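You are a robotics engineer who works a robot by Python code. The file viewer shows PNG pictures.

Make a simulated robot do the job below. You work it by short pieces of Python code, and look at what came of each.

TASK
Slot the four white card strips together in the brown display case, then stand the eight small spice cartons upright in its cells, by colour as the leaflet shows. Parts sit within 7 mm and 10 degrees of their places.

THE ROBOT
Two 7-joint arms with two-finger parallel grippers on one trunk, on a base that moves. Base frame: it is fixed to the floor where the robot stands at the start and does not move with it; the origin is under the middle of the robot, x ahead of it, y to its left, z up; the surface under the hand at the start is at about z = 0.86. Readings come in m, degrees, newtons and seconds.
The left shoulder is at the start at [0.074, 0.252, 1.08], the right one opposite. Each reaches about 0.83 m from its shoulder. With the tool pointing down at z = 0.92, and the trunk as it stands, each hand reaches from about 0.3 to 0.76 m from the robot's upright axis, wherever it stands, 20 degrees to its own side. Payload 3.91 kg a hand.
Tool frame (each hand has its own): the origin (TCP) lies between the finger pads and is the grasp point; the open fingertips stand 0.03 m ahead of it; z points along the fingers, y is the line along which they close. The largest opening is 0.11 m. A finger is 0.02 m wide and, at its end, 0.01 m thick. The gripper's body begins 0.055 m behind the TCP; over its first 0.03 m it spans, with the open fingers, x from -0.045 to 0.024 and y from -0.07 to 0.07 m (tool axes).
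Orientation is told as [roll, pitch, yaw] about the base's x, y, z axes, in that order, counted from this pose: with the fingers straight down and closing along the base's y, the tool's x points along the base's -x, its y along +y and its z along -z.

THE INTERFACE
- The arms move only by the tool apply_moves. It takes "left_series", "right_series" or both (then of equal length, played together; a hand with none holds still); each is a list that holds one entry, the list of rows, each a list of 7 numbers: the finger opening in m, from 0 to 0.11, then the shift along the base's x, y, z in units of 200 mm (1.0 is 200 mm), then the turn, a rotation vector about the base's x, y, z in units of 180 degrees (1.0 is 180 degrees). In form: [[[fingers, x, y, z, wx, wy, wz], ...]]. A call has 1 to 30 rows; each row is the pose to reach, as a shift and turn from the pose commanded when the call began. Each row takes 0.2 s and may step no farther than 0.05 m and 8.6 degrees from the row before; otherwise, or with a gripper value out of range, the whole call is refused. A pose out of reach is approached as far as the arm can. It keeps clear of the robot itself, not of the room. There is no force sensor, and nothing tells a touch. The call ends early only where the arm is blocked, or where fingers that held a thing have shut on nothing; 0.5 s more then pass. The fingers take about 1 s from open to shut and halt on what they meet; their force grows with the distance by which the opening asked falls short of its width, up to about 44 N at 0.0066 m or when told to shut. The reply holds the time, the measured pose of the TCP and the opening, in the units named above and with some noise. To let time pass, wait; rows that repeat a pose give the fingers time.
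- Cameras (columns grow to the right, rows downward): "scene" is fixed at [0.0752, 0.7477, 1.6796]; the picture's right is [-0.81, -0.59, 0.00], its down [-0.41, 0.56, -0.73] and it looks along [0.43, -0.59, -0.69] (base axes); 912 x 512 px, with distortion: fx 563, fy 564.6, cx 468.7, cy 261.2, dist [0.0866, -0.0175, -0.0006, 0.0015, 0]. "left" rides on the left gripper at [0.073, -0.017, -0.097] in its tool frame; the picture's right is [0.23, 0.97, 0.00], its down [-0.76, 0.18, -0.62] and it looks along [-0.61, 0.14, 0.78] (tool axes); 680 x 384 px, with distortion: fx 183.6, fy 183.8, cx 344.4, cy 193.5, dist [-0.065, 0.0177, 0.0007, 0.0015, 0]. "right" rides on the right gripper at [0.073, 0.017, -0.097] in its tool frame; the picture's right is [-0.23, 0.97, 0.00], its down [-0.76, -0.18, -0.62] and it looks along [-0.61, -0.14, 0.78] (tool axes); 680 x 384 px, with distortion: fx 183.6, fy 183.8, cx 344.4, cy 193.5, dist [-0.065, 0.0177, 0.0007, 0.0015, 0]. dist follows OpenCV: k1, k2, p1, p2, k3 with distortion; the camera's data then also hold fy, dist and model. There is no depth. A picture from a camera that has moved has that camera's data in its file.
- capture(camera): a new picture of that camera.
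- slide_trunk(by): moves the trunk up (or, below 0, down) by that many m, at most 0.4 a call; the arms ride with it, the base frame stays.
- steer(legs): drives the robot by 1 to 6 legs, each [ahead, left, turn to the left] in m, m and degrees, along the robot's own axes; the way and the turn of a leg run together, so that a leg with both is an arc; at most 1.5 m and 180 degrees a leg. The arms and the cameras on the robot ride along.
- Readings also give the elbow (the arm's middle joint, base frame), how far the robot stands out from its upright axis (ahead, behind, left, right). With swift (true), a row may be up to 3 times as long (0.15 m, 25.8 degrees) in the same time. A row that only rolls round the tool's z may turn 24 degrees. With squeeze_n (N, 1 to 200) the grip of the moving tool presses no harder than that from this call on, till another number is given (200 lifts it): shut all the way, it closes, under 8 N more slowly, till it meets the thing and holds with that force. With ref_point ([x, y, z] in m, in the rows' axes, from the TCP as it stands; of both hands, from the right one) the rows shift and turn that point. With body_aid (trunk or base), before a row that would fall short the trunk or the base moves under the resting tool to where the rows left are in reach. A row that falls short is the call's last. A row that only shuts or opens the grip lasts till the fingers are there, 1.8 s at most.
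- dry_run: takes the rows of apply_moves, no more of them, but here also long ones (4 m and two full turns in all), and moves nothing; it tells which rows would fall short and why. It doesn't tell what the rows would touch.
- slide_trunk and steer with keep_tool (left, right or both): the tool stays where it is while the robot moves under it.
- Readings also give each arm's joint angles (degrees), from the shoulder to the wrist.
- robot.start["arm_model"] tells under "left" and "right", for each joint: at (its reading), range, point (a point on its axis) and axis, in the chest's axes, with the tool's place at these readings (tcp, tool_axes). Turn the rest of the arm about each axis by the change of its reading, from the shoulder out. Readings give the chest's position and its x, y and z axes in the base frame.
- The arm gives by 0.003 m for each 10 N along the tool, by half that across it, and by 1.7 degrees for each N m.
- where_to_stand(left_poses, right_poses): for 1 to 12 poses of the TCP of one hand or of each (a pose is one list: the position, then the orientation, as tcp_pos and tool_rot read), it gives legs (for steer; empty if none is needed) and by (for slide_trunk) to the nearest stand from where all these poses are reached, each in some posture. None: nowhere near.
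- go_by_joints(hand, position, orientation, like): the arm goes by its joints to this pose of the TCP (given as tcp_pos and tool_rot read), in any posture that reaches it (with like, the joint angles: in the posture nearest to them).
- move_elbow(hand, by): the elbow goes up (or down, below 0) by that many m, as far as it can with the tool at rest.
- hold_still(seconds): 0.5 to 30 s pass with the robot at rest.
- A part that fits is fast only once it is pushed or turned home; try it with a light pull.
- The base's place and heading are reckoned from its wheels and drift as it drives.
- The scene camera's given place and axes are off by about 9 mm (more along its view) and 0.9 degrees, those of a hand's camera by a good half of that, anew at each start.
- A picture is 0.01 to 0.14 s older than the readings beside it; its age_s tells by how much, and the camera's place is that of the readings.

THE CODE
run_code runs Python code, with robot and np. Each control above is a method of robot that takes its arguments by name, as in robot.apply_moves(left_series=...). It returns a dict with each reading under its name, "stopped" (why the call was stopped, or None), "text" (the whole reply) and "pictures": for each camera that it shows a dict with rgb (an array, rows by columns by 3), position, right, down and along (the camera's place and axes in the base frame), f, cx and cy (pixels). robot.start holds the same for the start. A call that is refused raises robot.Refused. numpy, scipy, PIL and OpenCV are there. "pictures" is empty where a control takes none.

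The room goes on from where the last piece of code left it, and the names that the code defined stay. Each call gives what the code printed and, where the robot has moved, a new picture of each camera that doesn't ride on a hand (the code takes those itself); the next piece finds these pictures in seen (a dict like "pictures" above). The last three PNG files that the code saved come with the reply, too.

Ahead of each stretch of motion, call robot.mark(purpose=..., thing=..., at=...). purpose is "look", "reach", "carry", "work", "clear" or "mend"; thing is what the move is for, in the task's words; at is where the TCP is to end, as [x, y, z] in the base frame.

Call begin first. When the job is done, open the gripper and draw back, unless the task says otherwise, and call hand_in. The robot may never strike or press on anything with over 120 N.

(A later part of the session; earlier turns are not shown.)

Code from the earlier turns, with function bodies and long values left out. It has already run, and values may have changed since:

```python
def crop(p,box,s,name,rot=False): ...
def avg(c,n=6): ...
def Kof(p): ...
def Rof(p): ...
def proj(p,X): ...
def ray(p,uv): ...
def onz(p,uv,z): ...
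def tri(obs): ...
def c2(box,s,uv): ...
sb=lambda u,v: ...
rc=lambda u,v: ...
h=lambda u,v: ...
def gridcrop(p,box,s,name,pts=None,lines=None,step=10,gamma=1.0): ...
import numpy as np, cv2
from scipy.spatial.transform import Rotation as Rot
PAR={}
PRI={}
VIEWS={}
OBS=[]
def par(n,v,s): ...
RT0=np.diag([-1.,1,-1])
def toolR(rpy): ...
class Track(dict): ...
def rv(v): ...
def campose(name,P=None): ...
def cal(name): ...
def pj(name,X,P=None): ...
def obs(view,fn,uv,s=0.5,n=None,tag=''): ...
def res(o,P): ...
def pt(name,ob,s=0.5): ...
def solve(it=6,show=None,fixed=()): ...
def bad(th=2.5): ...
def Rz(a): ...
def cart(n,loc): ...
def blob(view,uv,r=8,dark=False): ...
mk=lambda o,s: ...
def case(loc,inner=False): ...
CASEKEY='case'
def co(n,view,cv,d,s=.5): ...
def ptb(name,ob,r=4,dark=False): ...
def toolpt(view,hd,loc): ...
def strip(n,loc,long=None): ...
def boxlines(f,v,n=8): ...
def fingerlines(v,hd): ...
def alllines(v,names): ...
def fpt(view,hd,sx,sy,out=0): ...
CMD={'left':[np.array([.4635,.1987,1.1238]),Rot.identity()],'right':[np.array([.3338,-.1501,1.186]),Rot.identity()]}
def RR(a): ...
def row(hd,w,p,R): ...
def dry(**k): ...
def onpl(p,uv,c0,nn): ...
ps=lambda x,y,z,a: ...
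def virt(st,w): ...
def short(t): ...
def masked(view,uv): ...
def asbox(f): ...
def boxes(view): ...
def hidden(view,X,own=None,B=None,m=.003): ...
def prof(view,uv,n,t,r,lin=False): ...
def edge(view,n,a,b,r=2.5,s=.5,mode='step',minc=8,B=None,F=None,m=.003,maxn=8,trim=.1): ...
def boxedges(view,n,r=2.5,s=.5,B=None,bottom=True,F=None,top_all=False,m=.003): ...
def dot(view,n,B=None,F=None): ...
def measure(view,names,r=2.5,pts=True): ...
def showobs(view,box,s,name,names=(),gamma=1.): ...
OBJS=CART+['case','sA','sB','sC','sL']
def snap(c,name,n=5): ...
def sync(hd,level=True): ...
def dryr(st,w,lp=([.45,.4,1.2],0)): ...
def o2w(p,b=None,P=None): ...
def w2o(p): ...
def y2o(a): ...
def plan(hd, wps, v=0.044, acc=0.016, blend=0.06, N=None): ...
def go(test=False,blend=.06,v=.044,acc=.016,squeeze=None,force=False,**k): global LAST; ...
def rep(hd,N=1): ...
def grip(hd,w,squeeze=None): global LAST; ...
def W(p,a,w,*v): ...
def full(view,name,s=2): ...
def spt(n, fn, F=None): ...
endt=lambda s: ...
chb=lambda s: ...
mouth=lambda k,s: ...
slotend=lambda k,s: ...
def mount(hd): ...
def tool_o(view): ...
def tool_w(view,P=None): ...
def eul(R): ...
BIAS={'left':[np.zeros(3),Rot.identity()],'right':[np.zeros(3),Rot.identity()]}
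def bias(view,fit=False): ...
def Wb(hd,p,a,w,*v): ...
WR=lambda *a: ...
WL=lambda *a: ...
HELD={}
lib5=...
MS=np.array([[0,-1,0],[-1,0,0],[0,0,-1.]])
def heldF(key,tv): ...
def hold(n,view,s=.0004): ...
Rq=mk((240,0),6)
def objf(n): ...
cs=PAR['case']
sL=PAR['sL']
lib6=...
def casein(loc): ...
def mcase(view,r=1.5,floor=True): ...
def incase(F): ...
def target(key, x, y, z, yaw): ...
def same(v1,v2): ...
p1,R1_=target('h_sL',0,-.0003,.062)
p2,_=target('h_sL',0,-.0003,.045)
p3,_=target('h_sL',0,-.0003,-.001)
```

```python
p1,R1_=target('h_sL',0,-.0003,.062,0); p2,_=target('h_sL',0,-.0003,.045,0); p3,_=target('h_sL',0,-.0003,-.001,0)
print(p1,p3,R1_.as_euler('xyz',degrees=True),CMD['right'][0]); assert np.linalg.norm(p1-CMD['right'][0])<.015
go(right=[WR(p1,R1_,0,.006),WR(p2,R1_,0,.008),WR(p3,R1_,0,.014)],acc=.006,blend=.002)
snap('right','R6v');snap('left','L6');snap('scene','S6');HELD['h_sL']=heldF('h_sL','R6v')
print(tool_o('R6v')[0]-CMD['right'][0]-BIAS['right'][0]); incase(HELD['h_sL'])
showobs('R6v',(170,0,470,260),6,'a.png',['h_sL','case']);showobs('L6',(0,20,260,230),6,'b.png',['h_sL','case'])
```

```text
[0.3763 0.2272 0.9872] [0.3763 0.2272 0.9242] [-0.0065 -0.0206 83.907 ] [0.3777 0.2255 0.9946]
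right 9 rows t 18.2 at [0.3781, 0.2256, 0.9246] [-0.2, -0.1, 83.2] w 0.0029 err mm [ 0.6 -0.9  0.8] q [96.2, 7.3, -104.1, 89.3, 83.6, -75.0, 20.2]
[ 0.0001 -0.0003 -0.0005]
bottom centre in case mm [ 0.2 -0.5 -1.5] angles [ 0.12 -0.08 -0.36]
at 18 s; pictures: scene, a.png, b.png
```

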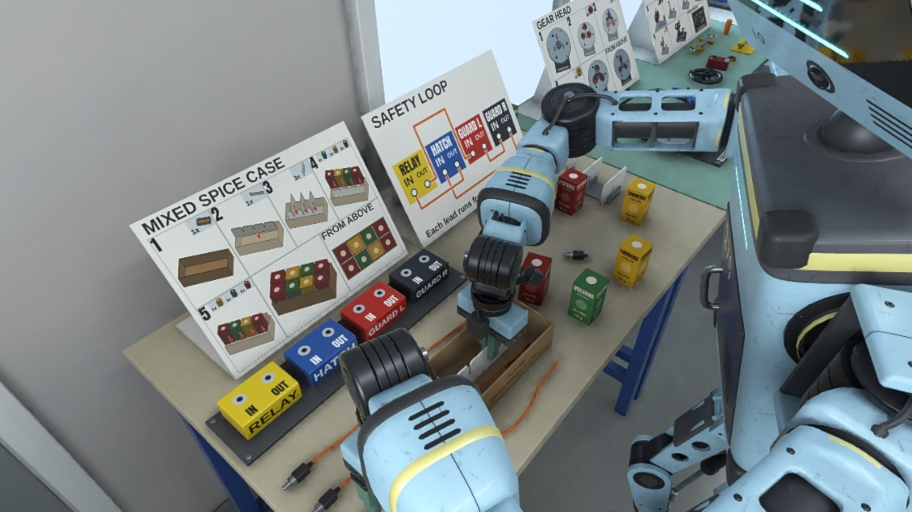

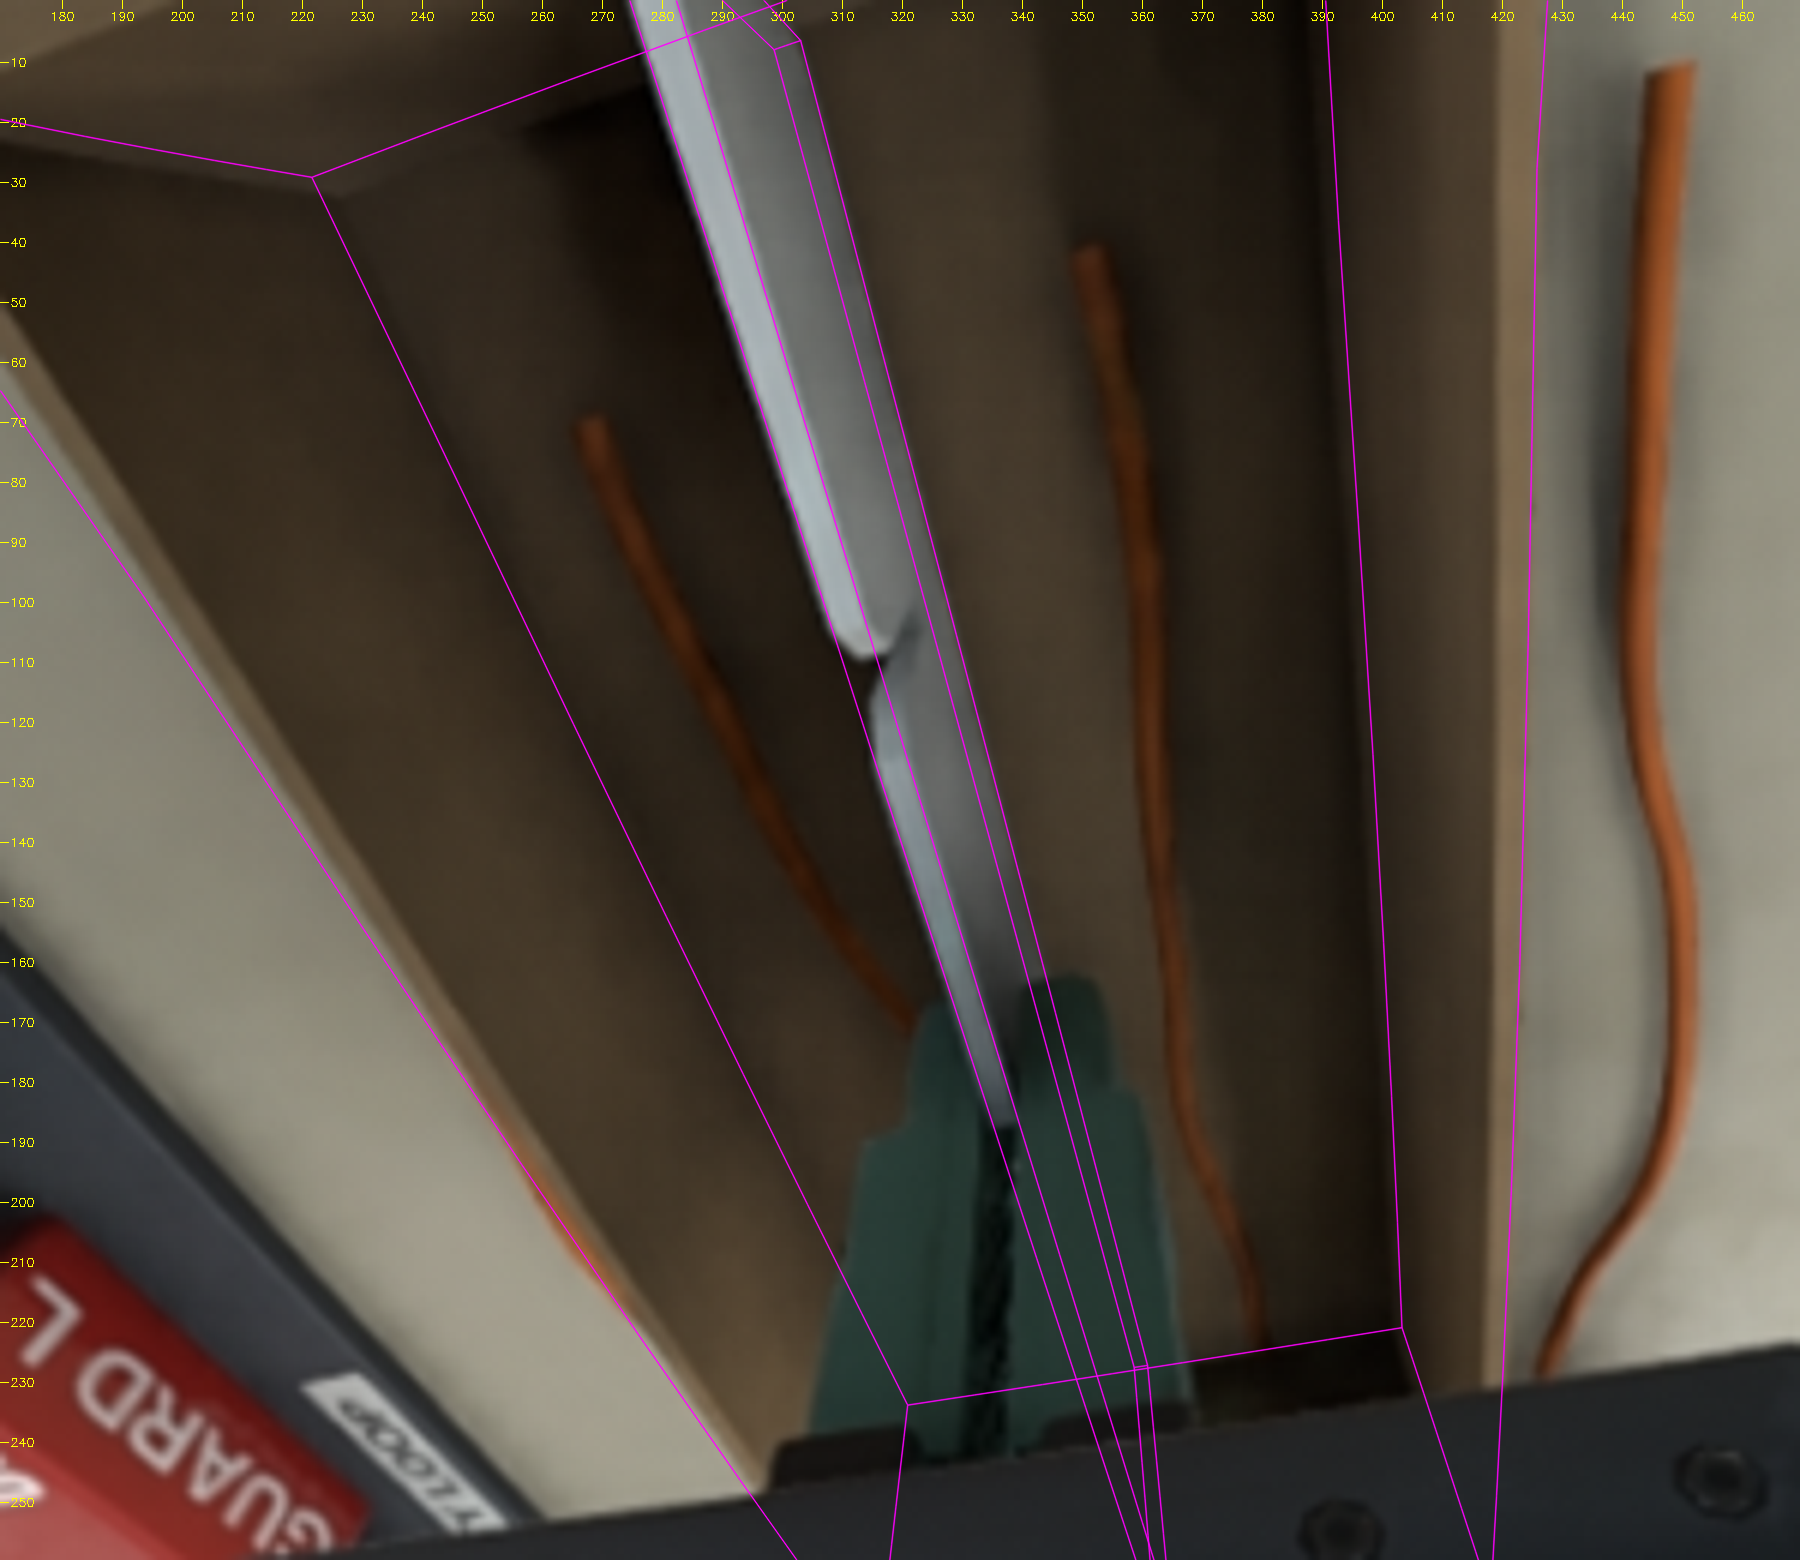

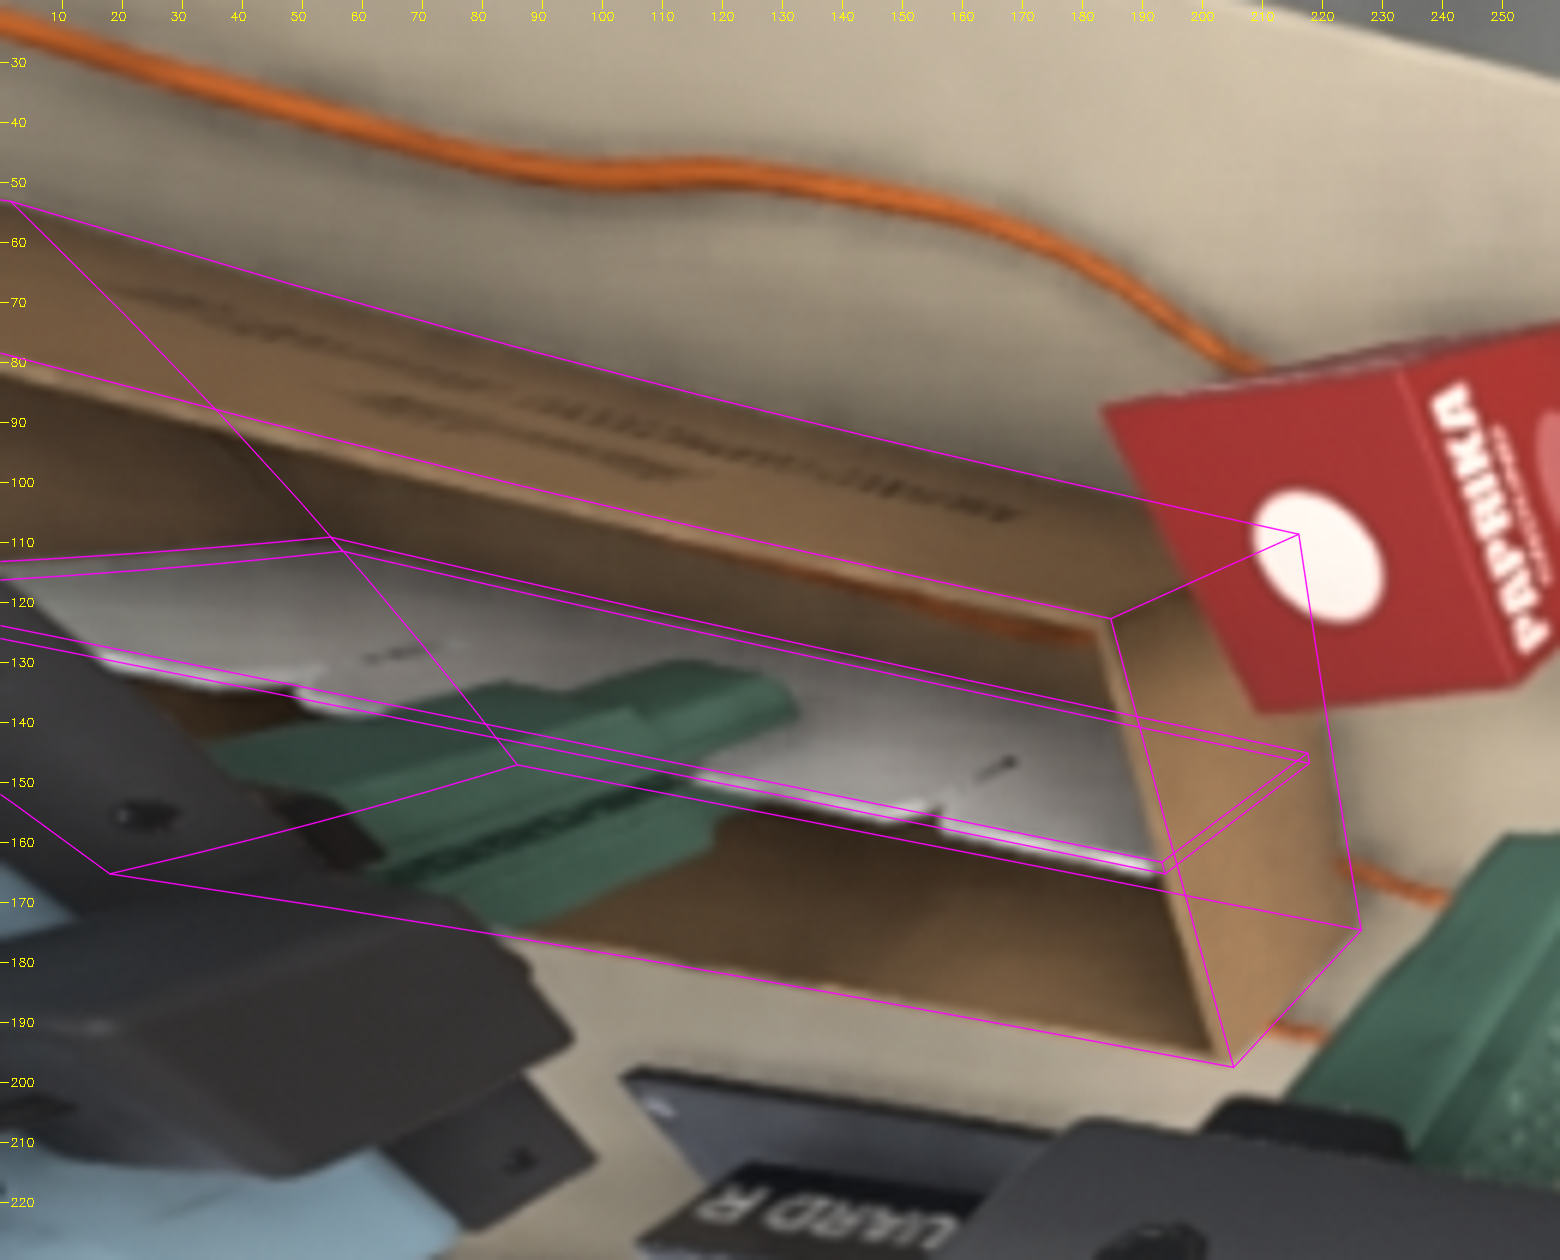

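```python
mcase('R6v');mcase('L6');measure('R6v',[],2);measure('L6',['R4'],2,pts=False)
edge('L6','h_sL',(0,-1,1),(0,1,1),2,mode='ridge',minc=4,maxn=16)
solve(2,['v_R6v']); o,e=incase(HELD['h_sL']); bias('R6v',True)
p3,R1_=target('h_sL',0,o[1],o[2]-.0015,0)
go(right=[WR(p3,R1_,0,.005)],acc=.006)
snap('right','R7v'); print(tool_o('R7v')[0]-CMD['right'][0]-BIAS['right'][0]); HELD['h_sL']=heldF('h_sL','R7v'); mcase('R7v');measure('R7v',[],2);solve(2);incase(HELD['h_sL'])
robot.mark(purpose='clear',thing='long white card strip',at=list(w2o(p3+[0,0,.1])))
grip('right',.013)
snap('right','R8v');snap('left','L8'); print(tool_o('R8v')[0]-CMD['right'][0]-BIAS['right'][0])
showobs('R8v',(220,0,440,260),5,'a.png',['h_sL'],.7);showobs('L8',(0,70,260,200),6,'b.png',['h_sL'])
```

```text
R6v case [7, 7, 8, 4, 3, 2, 2, 0, 2, 0, 0, 0]
L6 case [8, 8, 7, 5, 4, 0, 0, 0, 0, 7, 2, 0]
R6v {'pts': 12}
L6 {'R4': 129}
cost/n 0.24 2305
v_R6v [-0.0002  0.0002 -0.0002 -0.0001 -0.0004 -0.0004] +- [0.0003 0.0003 0.0003 0.0008 0.0007 0.0007]
bottom centre in case mm [ 0.6 -0.4 -1. ] angles [ 0.13 -0.12 -0.38]
bias right [ 0.3 -1.1  0.2] [ 0.01 -0.16 -0.19]
right 1 rows t 18.7 at [0.3785, 0.227, 0.9234] [0.1, -0.2, 83.7] w 0.0029 err mm [1.5 0.4 1.1] q [96.1, 7.2, -104.0, 88.8, 83.9, -75.1, 19.4]
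[-0.     -0.0001  0.0011]
R7v case [7, 5, 8, 2, 3, 3, 2, 0, 2, 0, 0, 0]
R7v {'pts': 10}
cost/n 0.25 2357
bottom centre in case mm [ 0.4 -0.4 -1.1] angles [0.07 0.14 0.13]
right 1 rows t 19.3 at [0.3762, 0.2249, 0.9233] [0.1, -0.2, 83.7] w 0.0126 err mm [-0.8 -1.7  1. ] q [96.0, 7.3, -104.1, 89.1, 83.7, -74.9, 19.7]
[-0.0009  0.0002  0.0014]
at 19 s; pictures: scene, a.png, b.png
```

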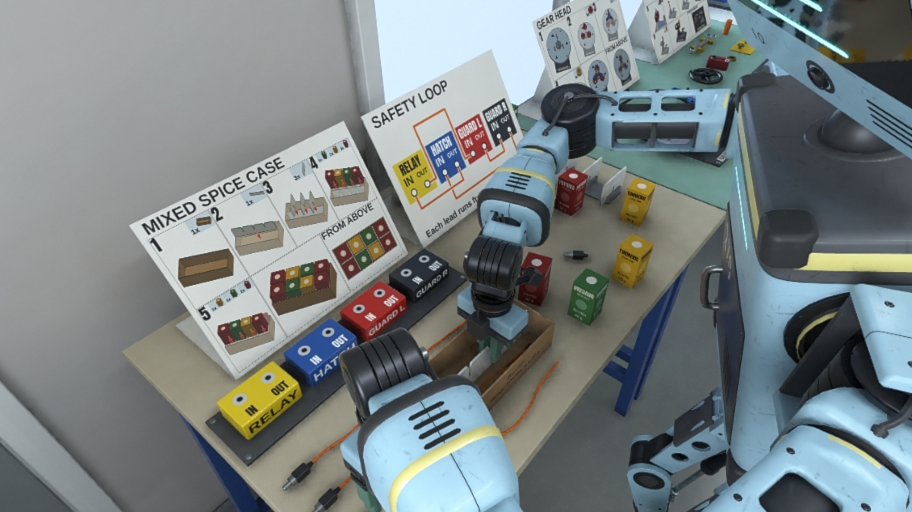

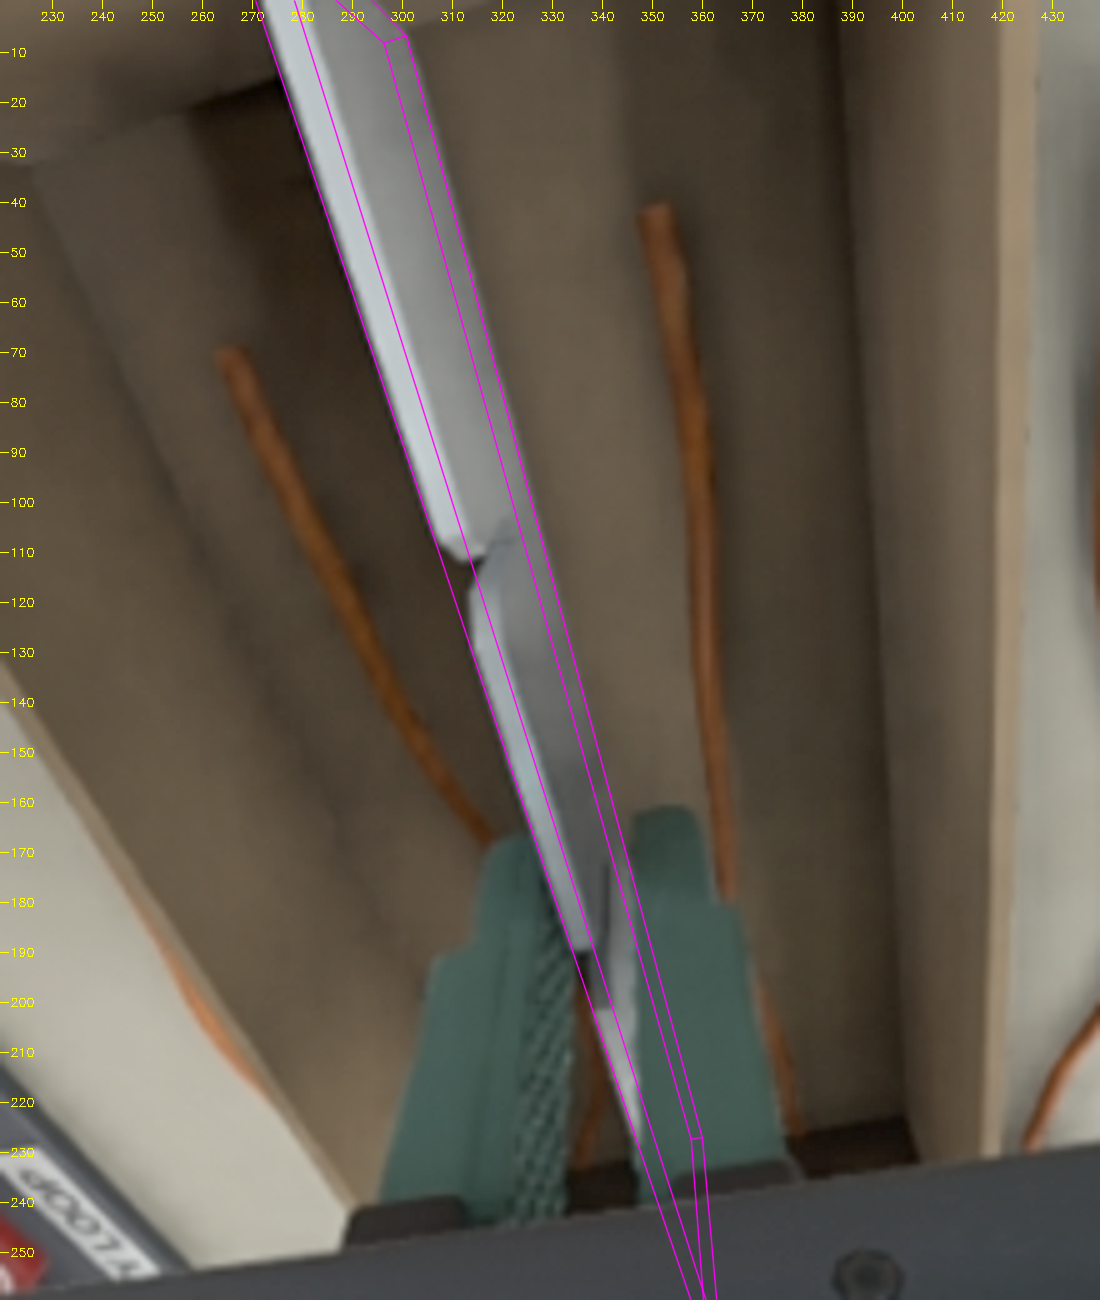

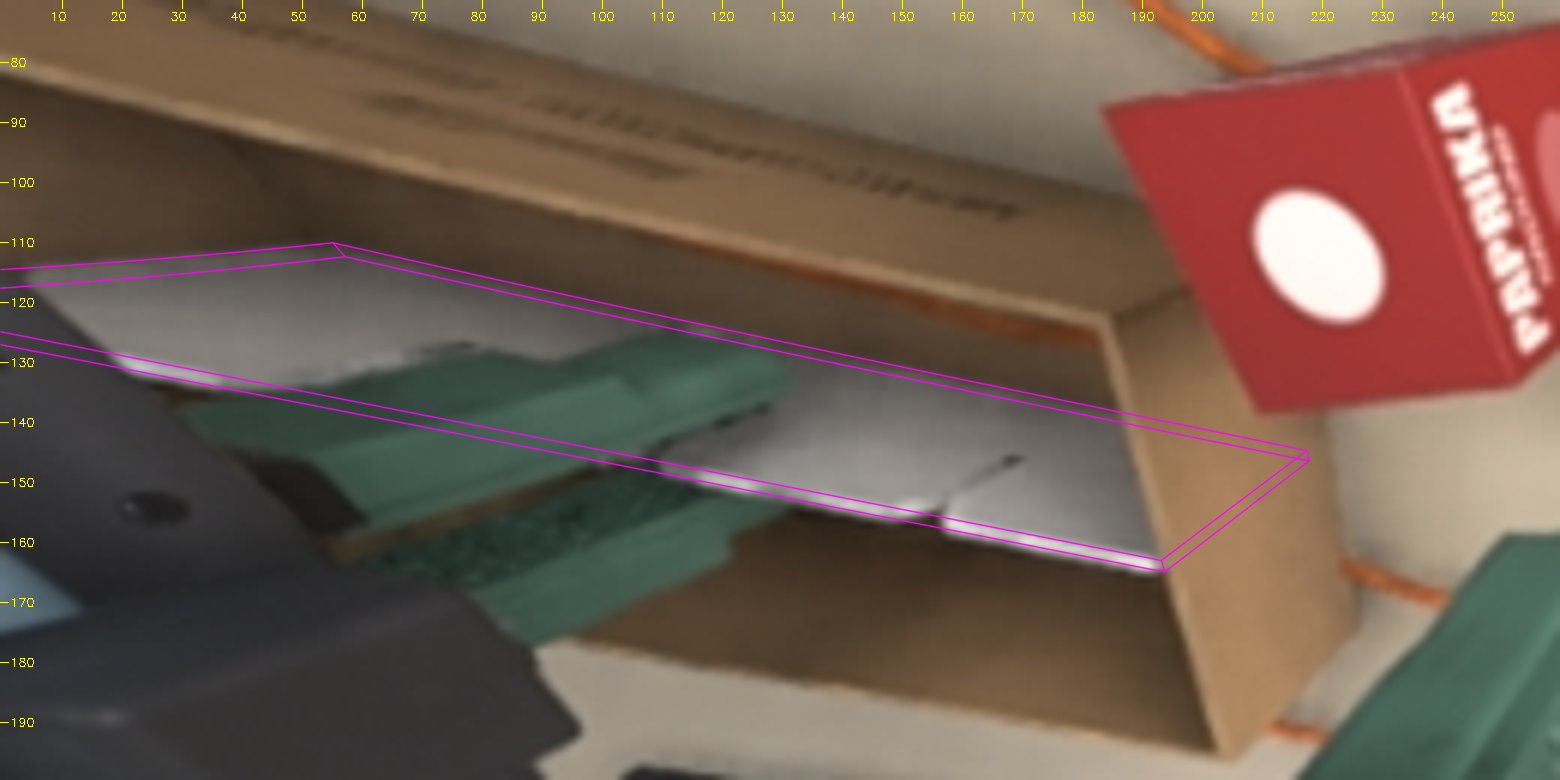

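```python
lib7=r'''
def strip(n,loc):
    loc=np.atleast_2d(np.array(loc,float)); lg=n.startswith('sL'); pl=len(n)>2
    def f(P):
        c=P[n];d=P['sdim']; X=loc*[d[0]/2,d[2 if lg else 1]/2,d[3]-d[4]]
        if pl: X=X+np.outer(X[:,2],[c[3],0,0])
        return X@Rz(c[2]).T+[c[0],c[1],P['tz'][0]+(P['floor'][0] if pl else d[4])]
    return f
def cart(n,loc):
    loc=np.atleast_2d(np.array(loc,float)); pl=len(n)>2
    def f(P):
        c=P[n];d=P['cdim']; return (loc*[d[0]/2,d[0]/2,d[1]])@Rz(c[2]).T+[c[0],c[1],P['tz'][0]+(P['floor'][0] if pl else 0)]
    return f
def placed(key,suffix='p'):
    c,R,hh=asbox(lambda l:HELD[key](l)(PAR)); n=key[2:]+suffix; a=np.degrees(np.arctan2(R[1,0],R[0,0]))
    if n[0]=='s': par(n,[c[0],c[1],a,0],[.001,.001,.5,.01])
    else: par(n,[c[0],c[1],a],[.003,.003,3])
    OBJS[OBJS.index(key)]=n; return n
def renew(n,m):
    par(m,PAR[n],PRI[n][1]); OBJS[OBJS.index(n)]=m
def here(hd): return o2w(CMD[hd][0]+BIAS[hd][0])
def sgrasp(n):
    s=PAR[n]; return np.array([s[0],s[1],.925])+Rz(-4.8)@[0,.02,0]
'''
exec(lib7)
placed('h_sL')
for v in['R8v','L8']: VIEWS[v]['objs']=list(OBJS)
BIAS['right']=[np.array([.0002,-.0008,.0003]),Rot.from_rotvec([-.1,0,0],degrees=True)]
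g=sgrasp('sC'); p=here('right')
robot.mark(purpose='reach',thing='first short white card strip',at=list(w2o(g)))
go(right=[WR(p+[0,0,.04],83.9,.03,.018),WR([p[0],p[1],1.025],84,.03),WR([.48,-.05,1.03],84.5,.03),WR([g[0],g[1],1.025],85.2,.025),WR(g,85.2,.02,.028)],blend=[.005,.04,.1,.04])
snap('left','L9')
grip('right',0.0,30)
snap('right','R9v');hold('sC','R9v');print(tool_w('R9v')[0]-g,eul(tool_w('R9v')[1]))
showobs('R9v',(240,0,560,260),5,'a.png',['h_sC','sB']);showobs('L9',(0,70,260,200),6,'b.png',['sLp'])
```

```text
right 23 rows t 24.3 at [0.5417, -0.3544, 0.9264] [0.0, -0.2, 84.9] w 0.0207 err mm [ 1.9 -0.   1.7] q [93.0, 83.7, -101.5, 90.0, 89.0, -69.4, -58.5]
right 1 rows t 25.4 at [0.5413, -0.3542, 0.925] [0.0, -0.2, 84.9] w 0.0022 err mm [1.5 0.2 0.3] q [92.9, 83.8, -101.5, 90.1, 89.0, -69.3, -58.5]
h_sC [ 0.0189 -0.      0.0021]
[-0.0001 -0.0011  0.0003] [ 0.1291 -0.0295 85.2325]
at 25 s; pictures: scene, a.png, b.png
```

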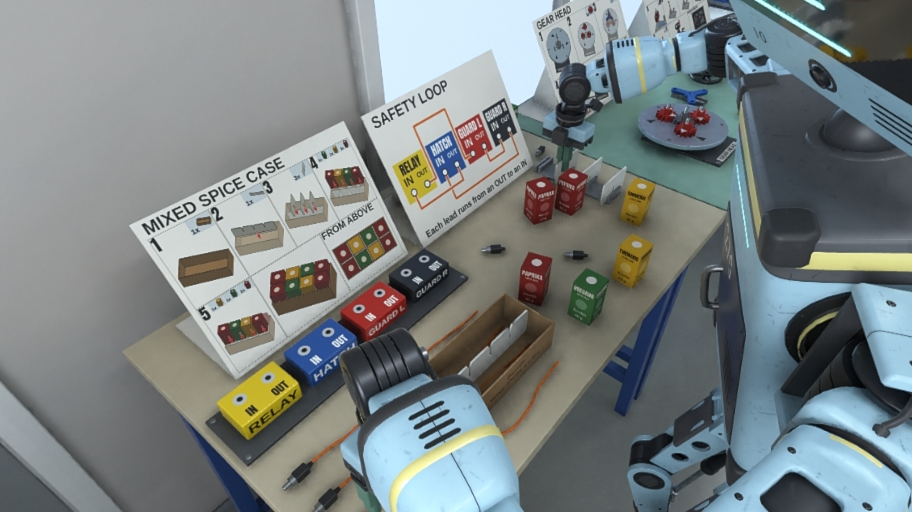

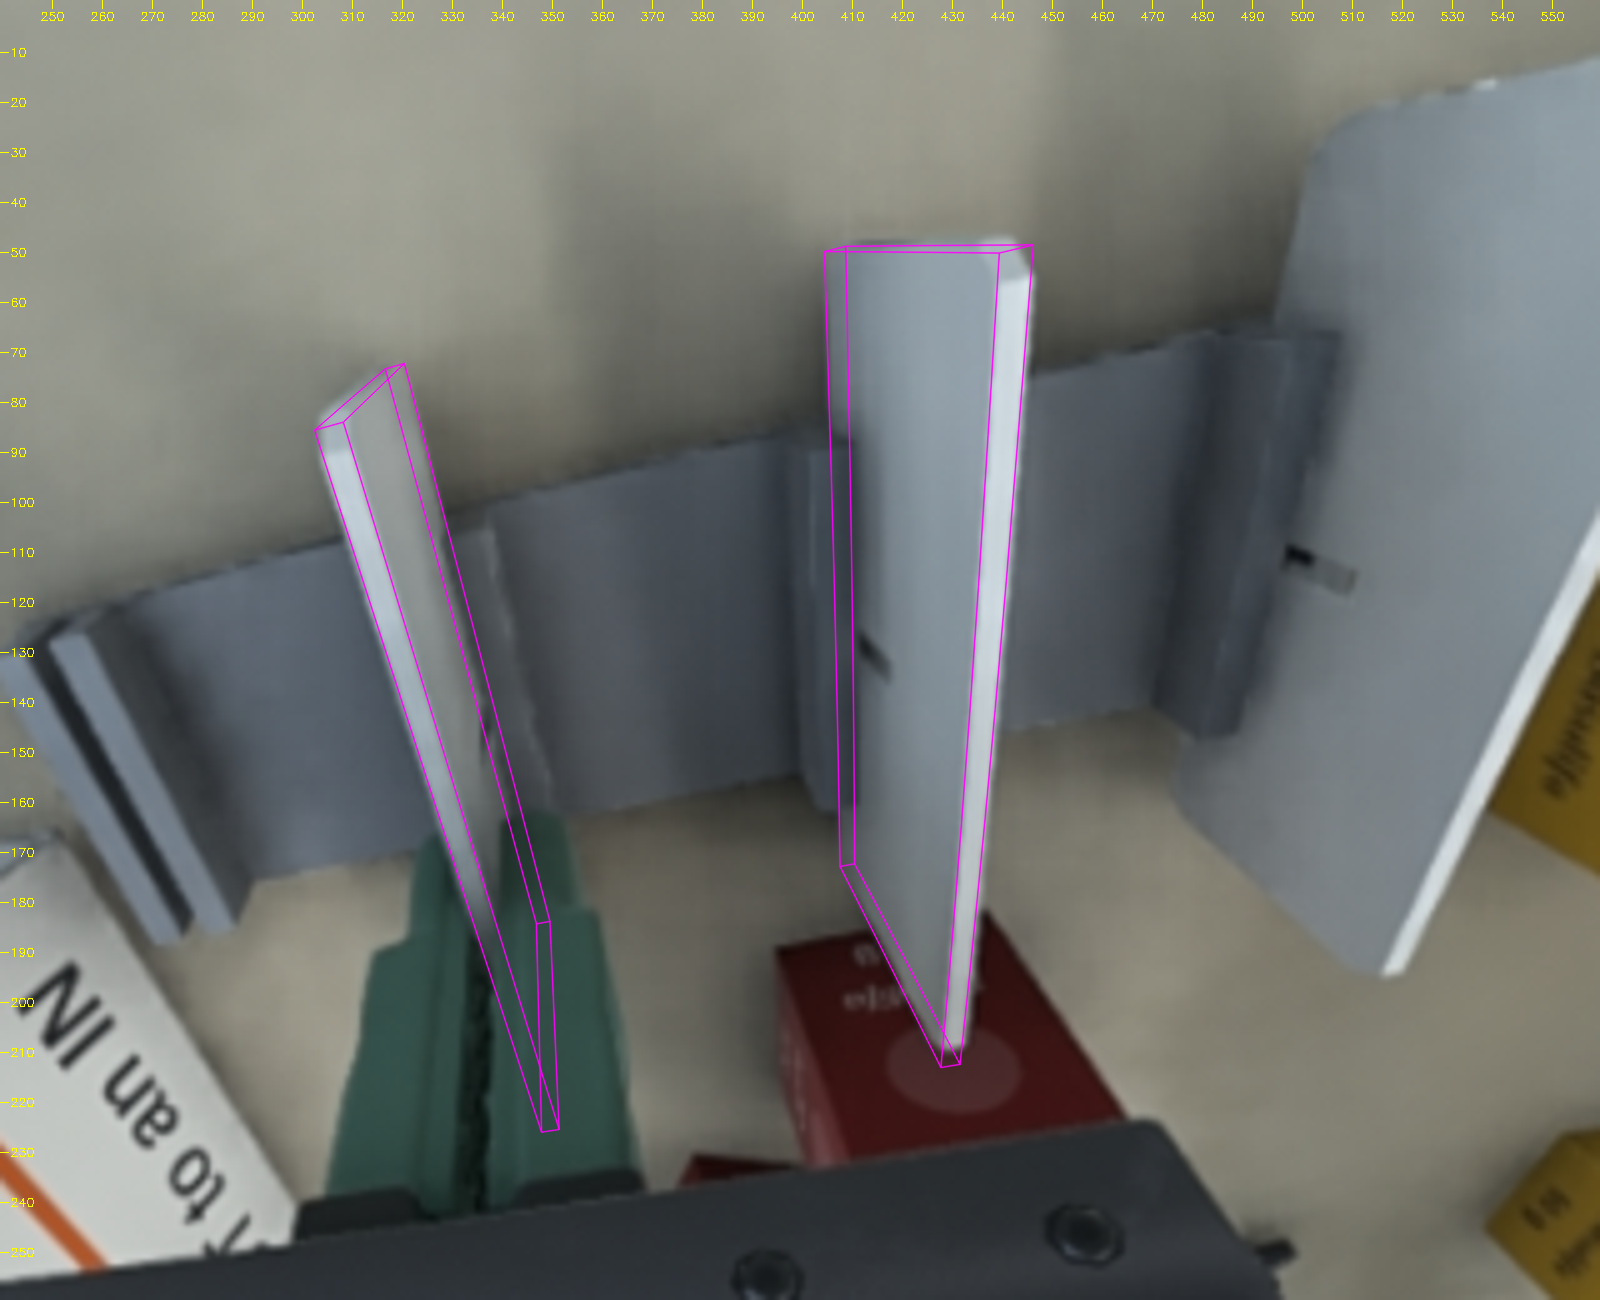

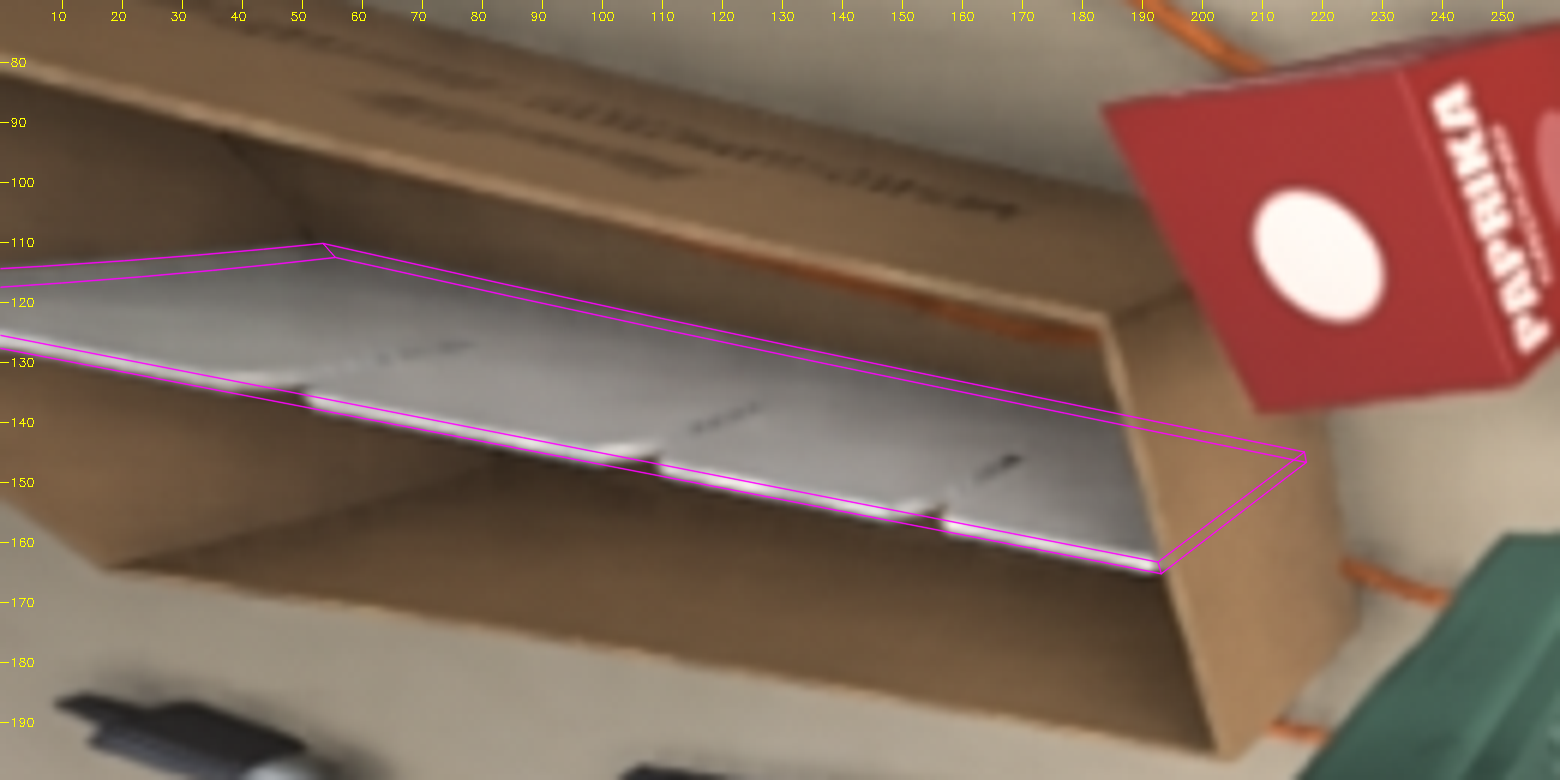

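```python
Rq=mk((240,0),5)
obs('R9v',spt('h_sC',endt(-1),HELD['h_sC']),Rq(335,452),.4,tag='m')
obs('R9v',spt('sB',endt(-1)),Rq(1017,279),.4,tag='m');obs('R9v',spt('sB',endt(1)),Rq(954,1049),.4,tag='m');obs('R9v',spt('sA',endt(1)),Rq(1391,974),.4,tag='m')
measure('R9v',['sA','sB','R1'],2,pts=False)
for s in(-1,1): edge('R9v','h_sC',(s,-.9,1),(s,0,1),2,m=.001)
mcase('L9');measure('L9',['R4','sLp'],2,pts=False);snap('scene','S9');VIEWS['S9']['masks']=[[(340,345),(405,325),(430,345),(435,372),(470,372),(500,420),(525,512),(340,512)]];mcase('S9');measure('S9',['sLp'],1.5,pts=False)
mcase('R8v');measure('R8v',[],2)
for s in(-1,1): edge('R8v','sLp',(s,-.95,1),(s,-.15,1),2,m=.001)
f7=heldF('h_sL','R7v')((0,0,0)); obs(None,lambda P:f7(P)[0,2]-P['tz'][0]-P['floor'][0],[0,0],.0002,tag='touch')
solve(2,['h_sC','sLp','case','floor']); o,e=incase(objf('sLp'))
g=here('right'); ph,Rh=target('h_sC',o[0],o[1],.069,-90)
robot.mark(purpose='carry',thing='first short white card strip',at=list(w2o(ph-[0,0,.069])))
go(right=[WR(g+[0,0,.03],85.2,0,.022),WR([g[0],g[1],1.06],85.2,0),WR([.48,-.05,1.055],38,0),WR([ph[0],ph[1],1.04],Rh,0),WR(ph,Rh,0,.022)],blend=[.01,.04,.1,.035])
snap('right','R10');snap('left','L10');bias('R10');HELD['h_sC']=heldF('h_sC','R10')
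showobs('R10',(190,20,490,260),6,'a.png',['h_sC','sLp']);showobs('L10',(0,20,260,230),6,'b.png',['h_sC','sLp'])
```

```text
R9v {'sA': 7, 'sB': 6, 'R1': 10}
L9 case [8, 3, 6, 10, 9, 0, 0, 0, 0, 6, 0, 0]
L9 {'R4': 130, 'sLp': 7}
S9 case [10, 3, 6, 7, 5, 2, 10, 9, 2, 0, 0, 0]
S9 {'sLp': 7}
R8v case [3, 5, 8, 6, 7, 2, 0, 0, 0, 0, 0, 0]
R8v {'pts': 9}
cost/n 0.27 2613
h_sC [ 0.0196 -0.0001  0.0019  0.      0.0002 -0.0006] +- [0.0005 0.0002 0.0018 0.003  0.004  0.0027]
sLp [ 0.3761  0.2256 -6.044  -0.0001] +- [0.0006 0.001  0.1856 0.0089]
case [ 0.3757  0.2262 -6.0204] +- [0.0004 0.0004 0.0713]
floor [0.004] +- [0.0003]
bottom centre in case mm [ 0.5 -0.6  0. ] angles [ 0.   -0.   -0.02]
right 21 rows t 30.0 at [0.398, 0.2235, 0.9954] [0.3, 0.1, -6.4] w 0.002 err mm [1.3 1.  2.1] q [97.7, 10.2, -94.2, 90.0, 85.7, -84.7, 106.4]
bias right [ 1.  -1.2  0.7] [0.21 0.15 0.03]
at 30 s; pictures: scene, a.png, b.png
```

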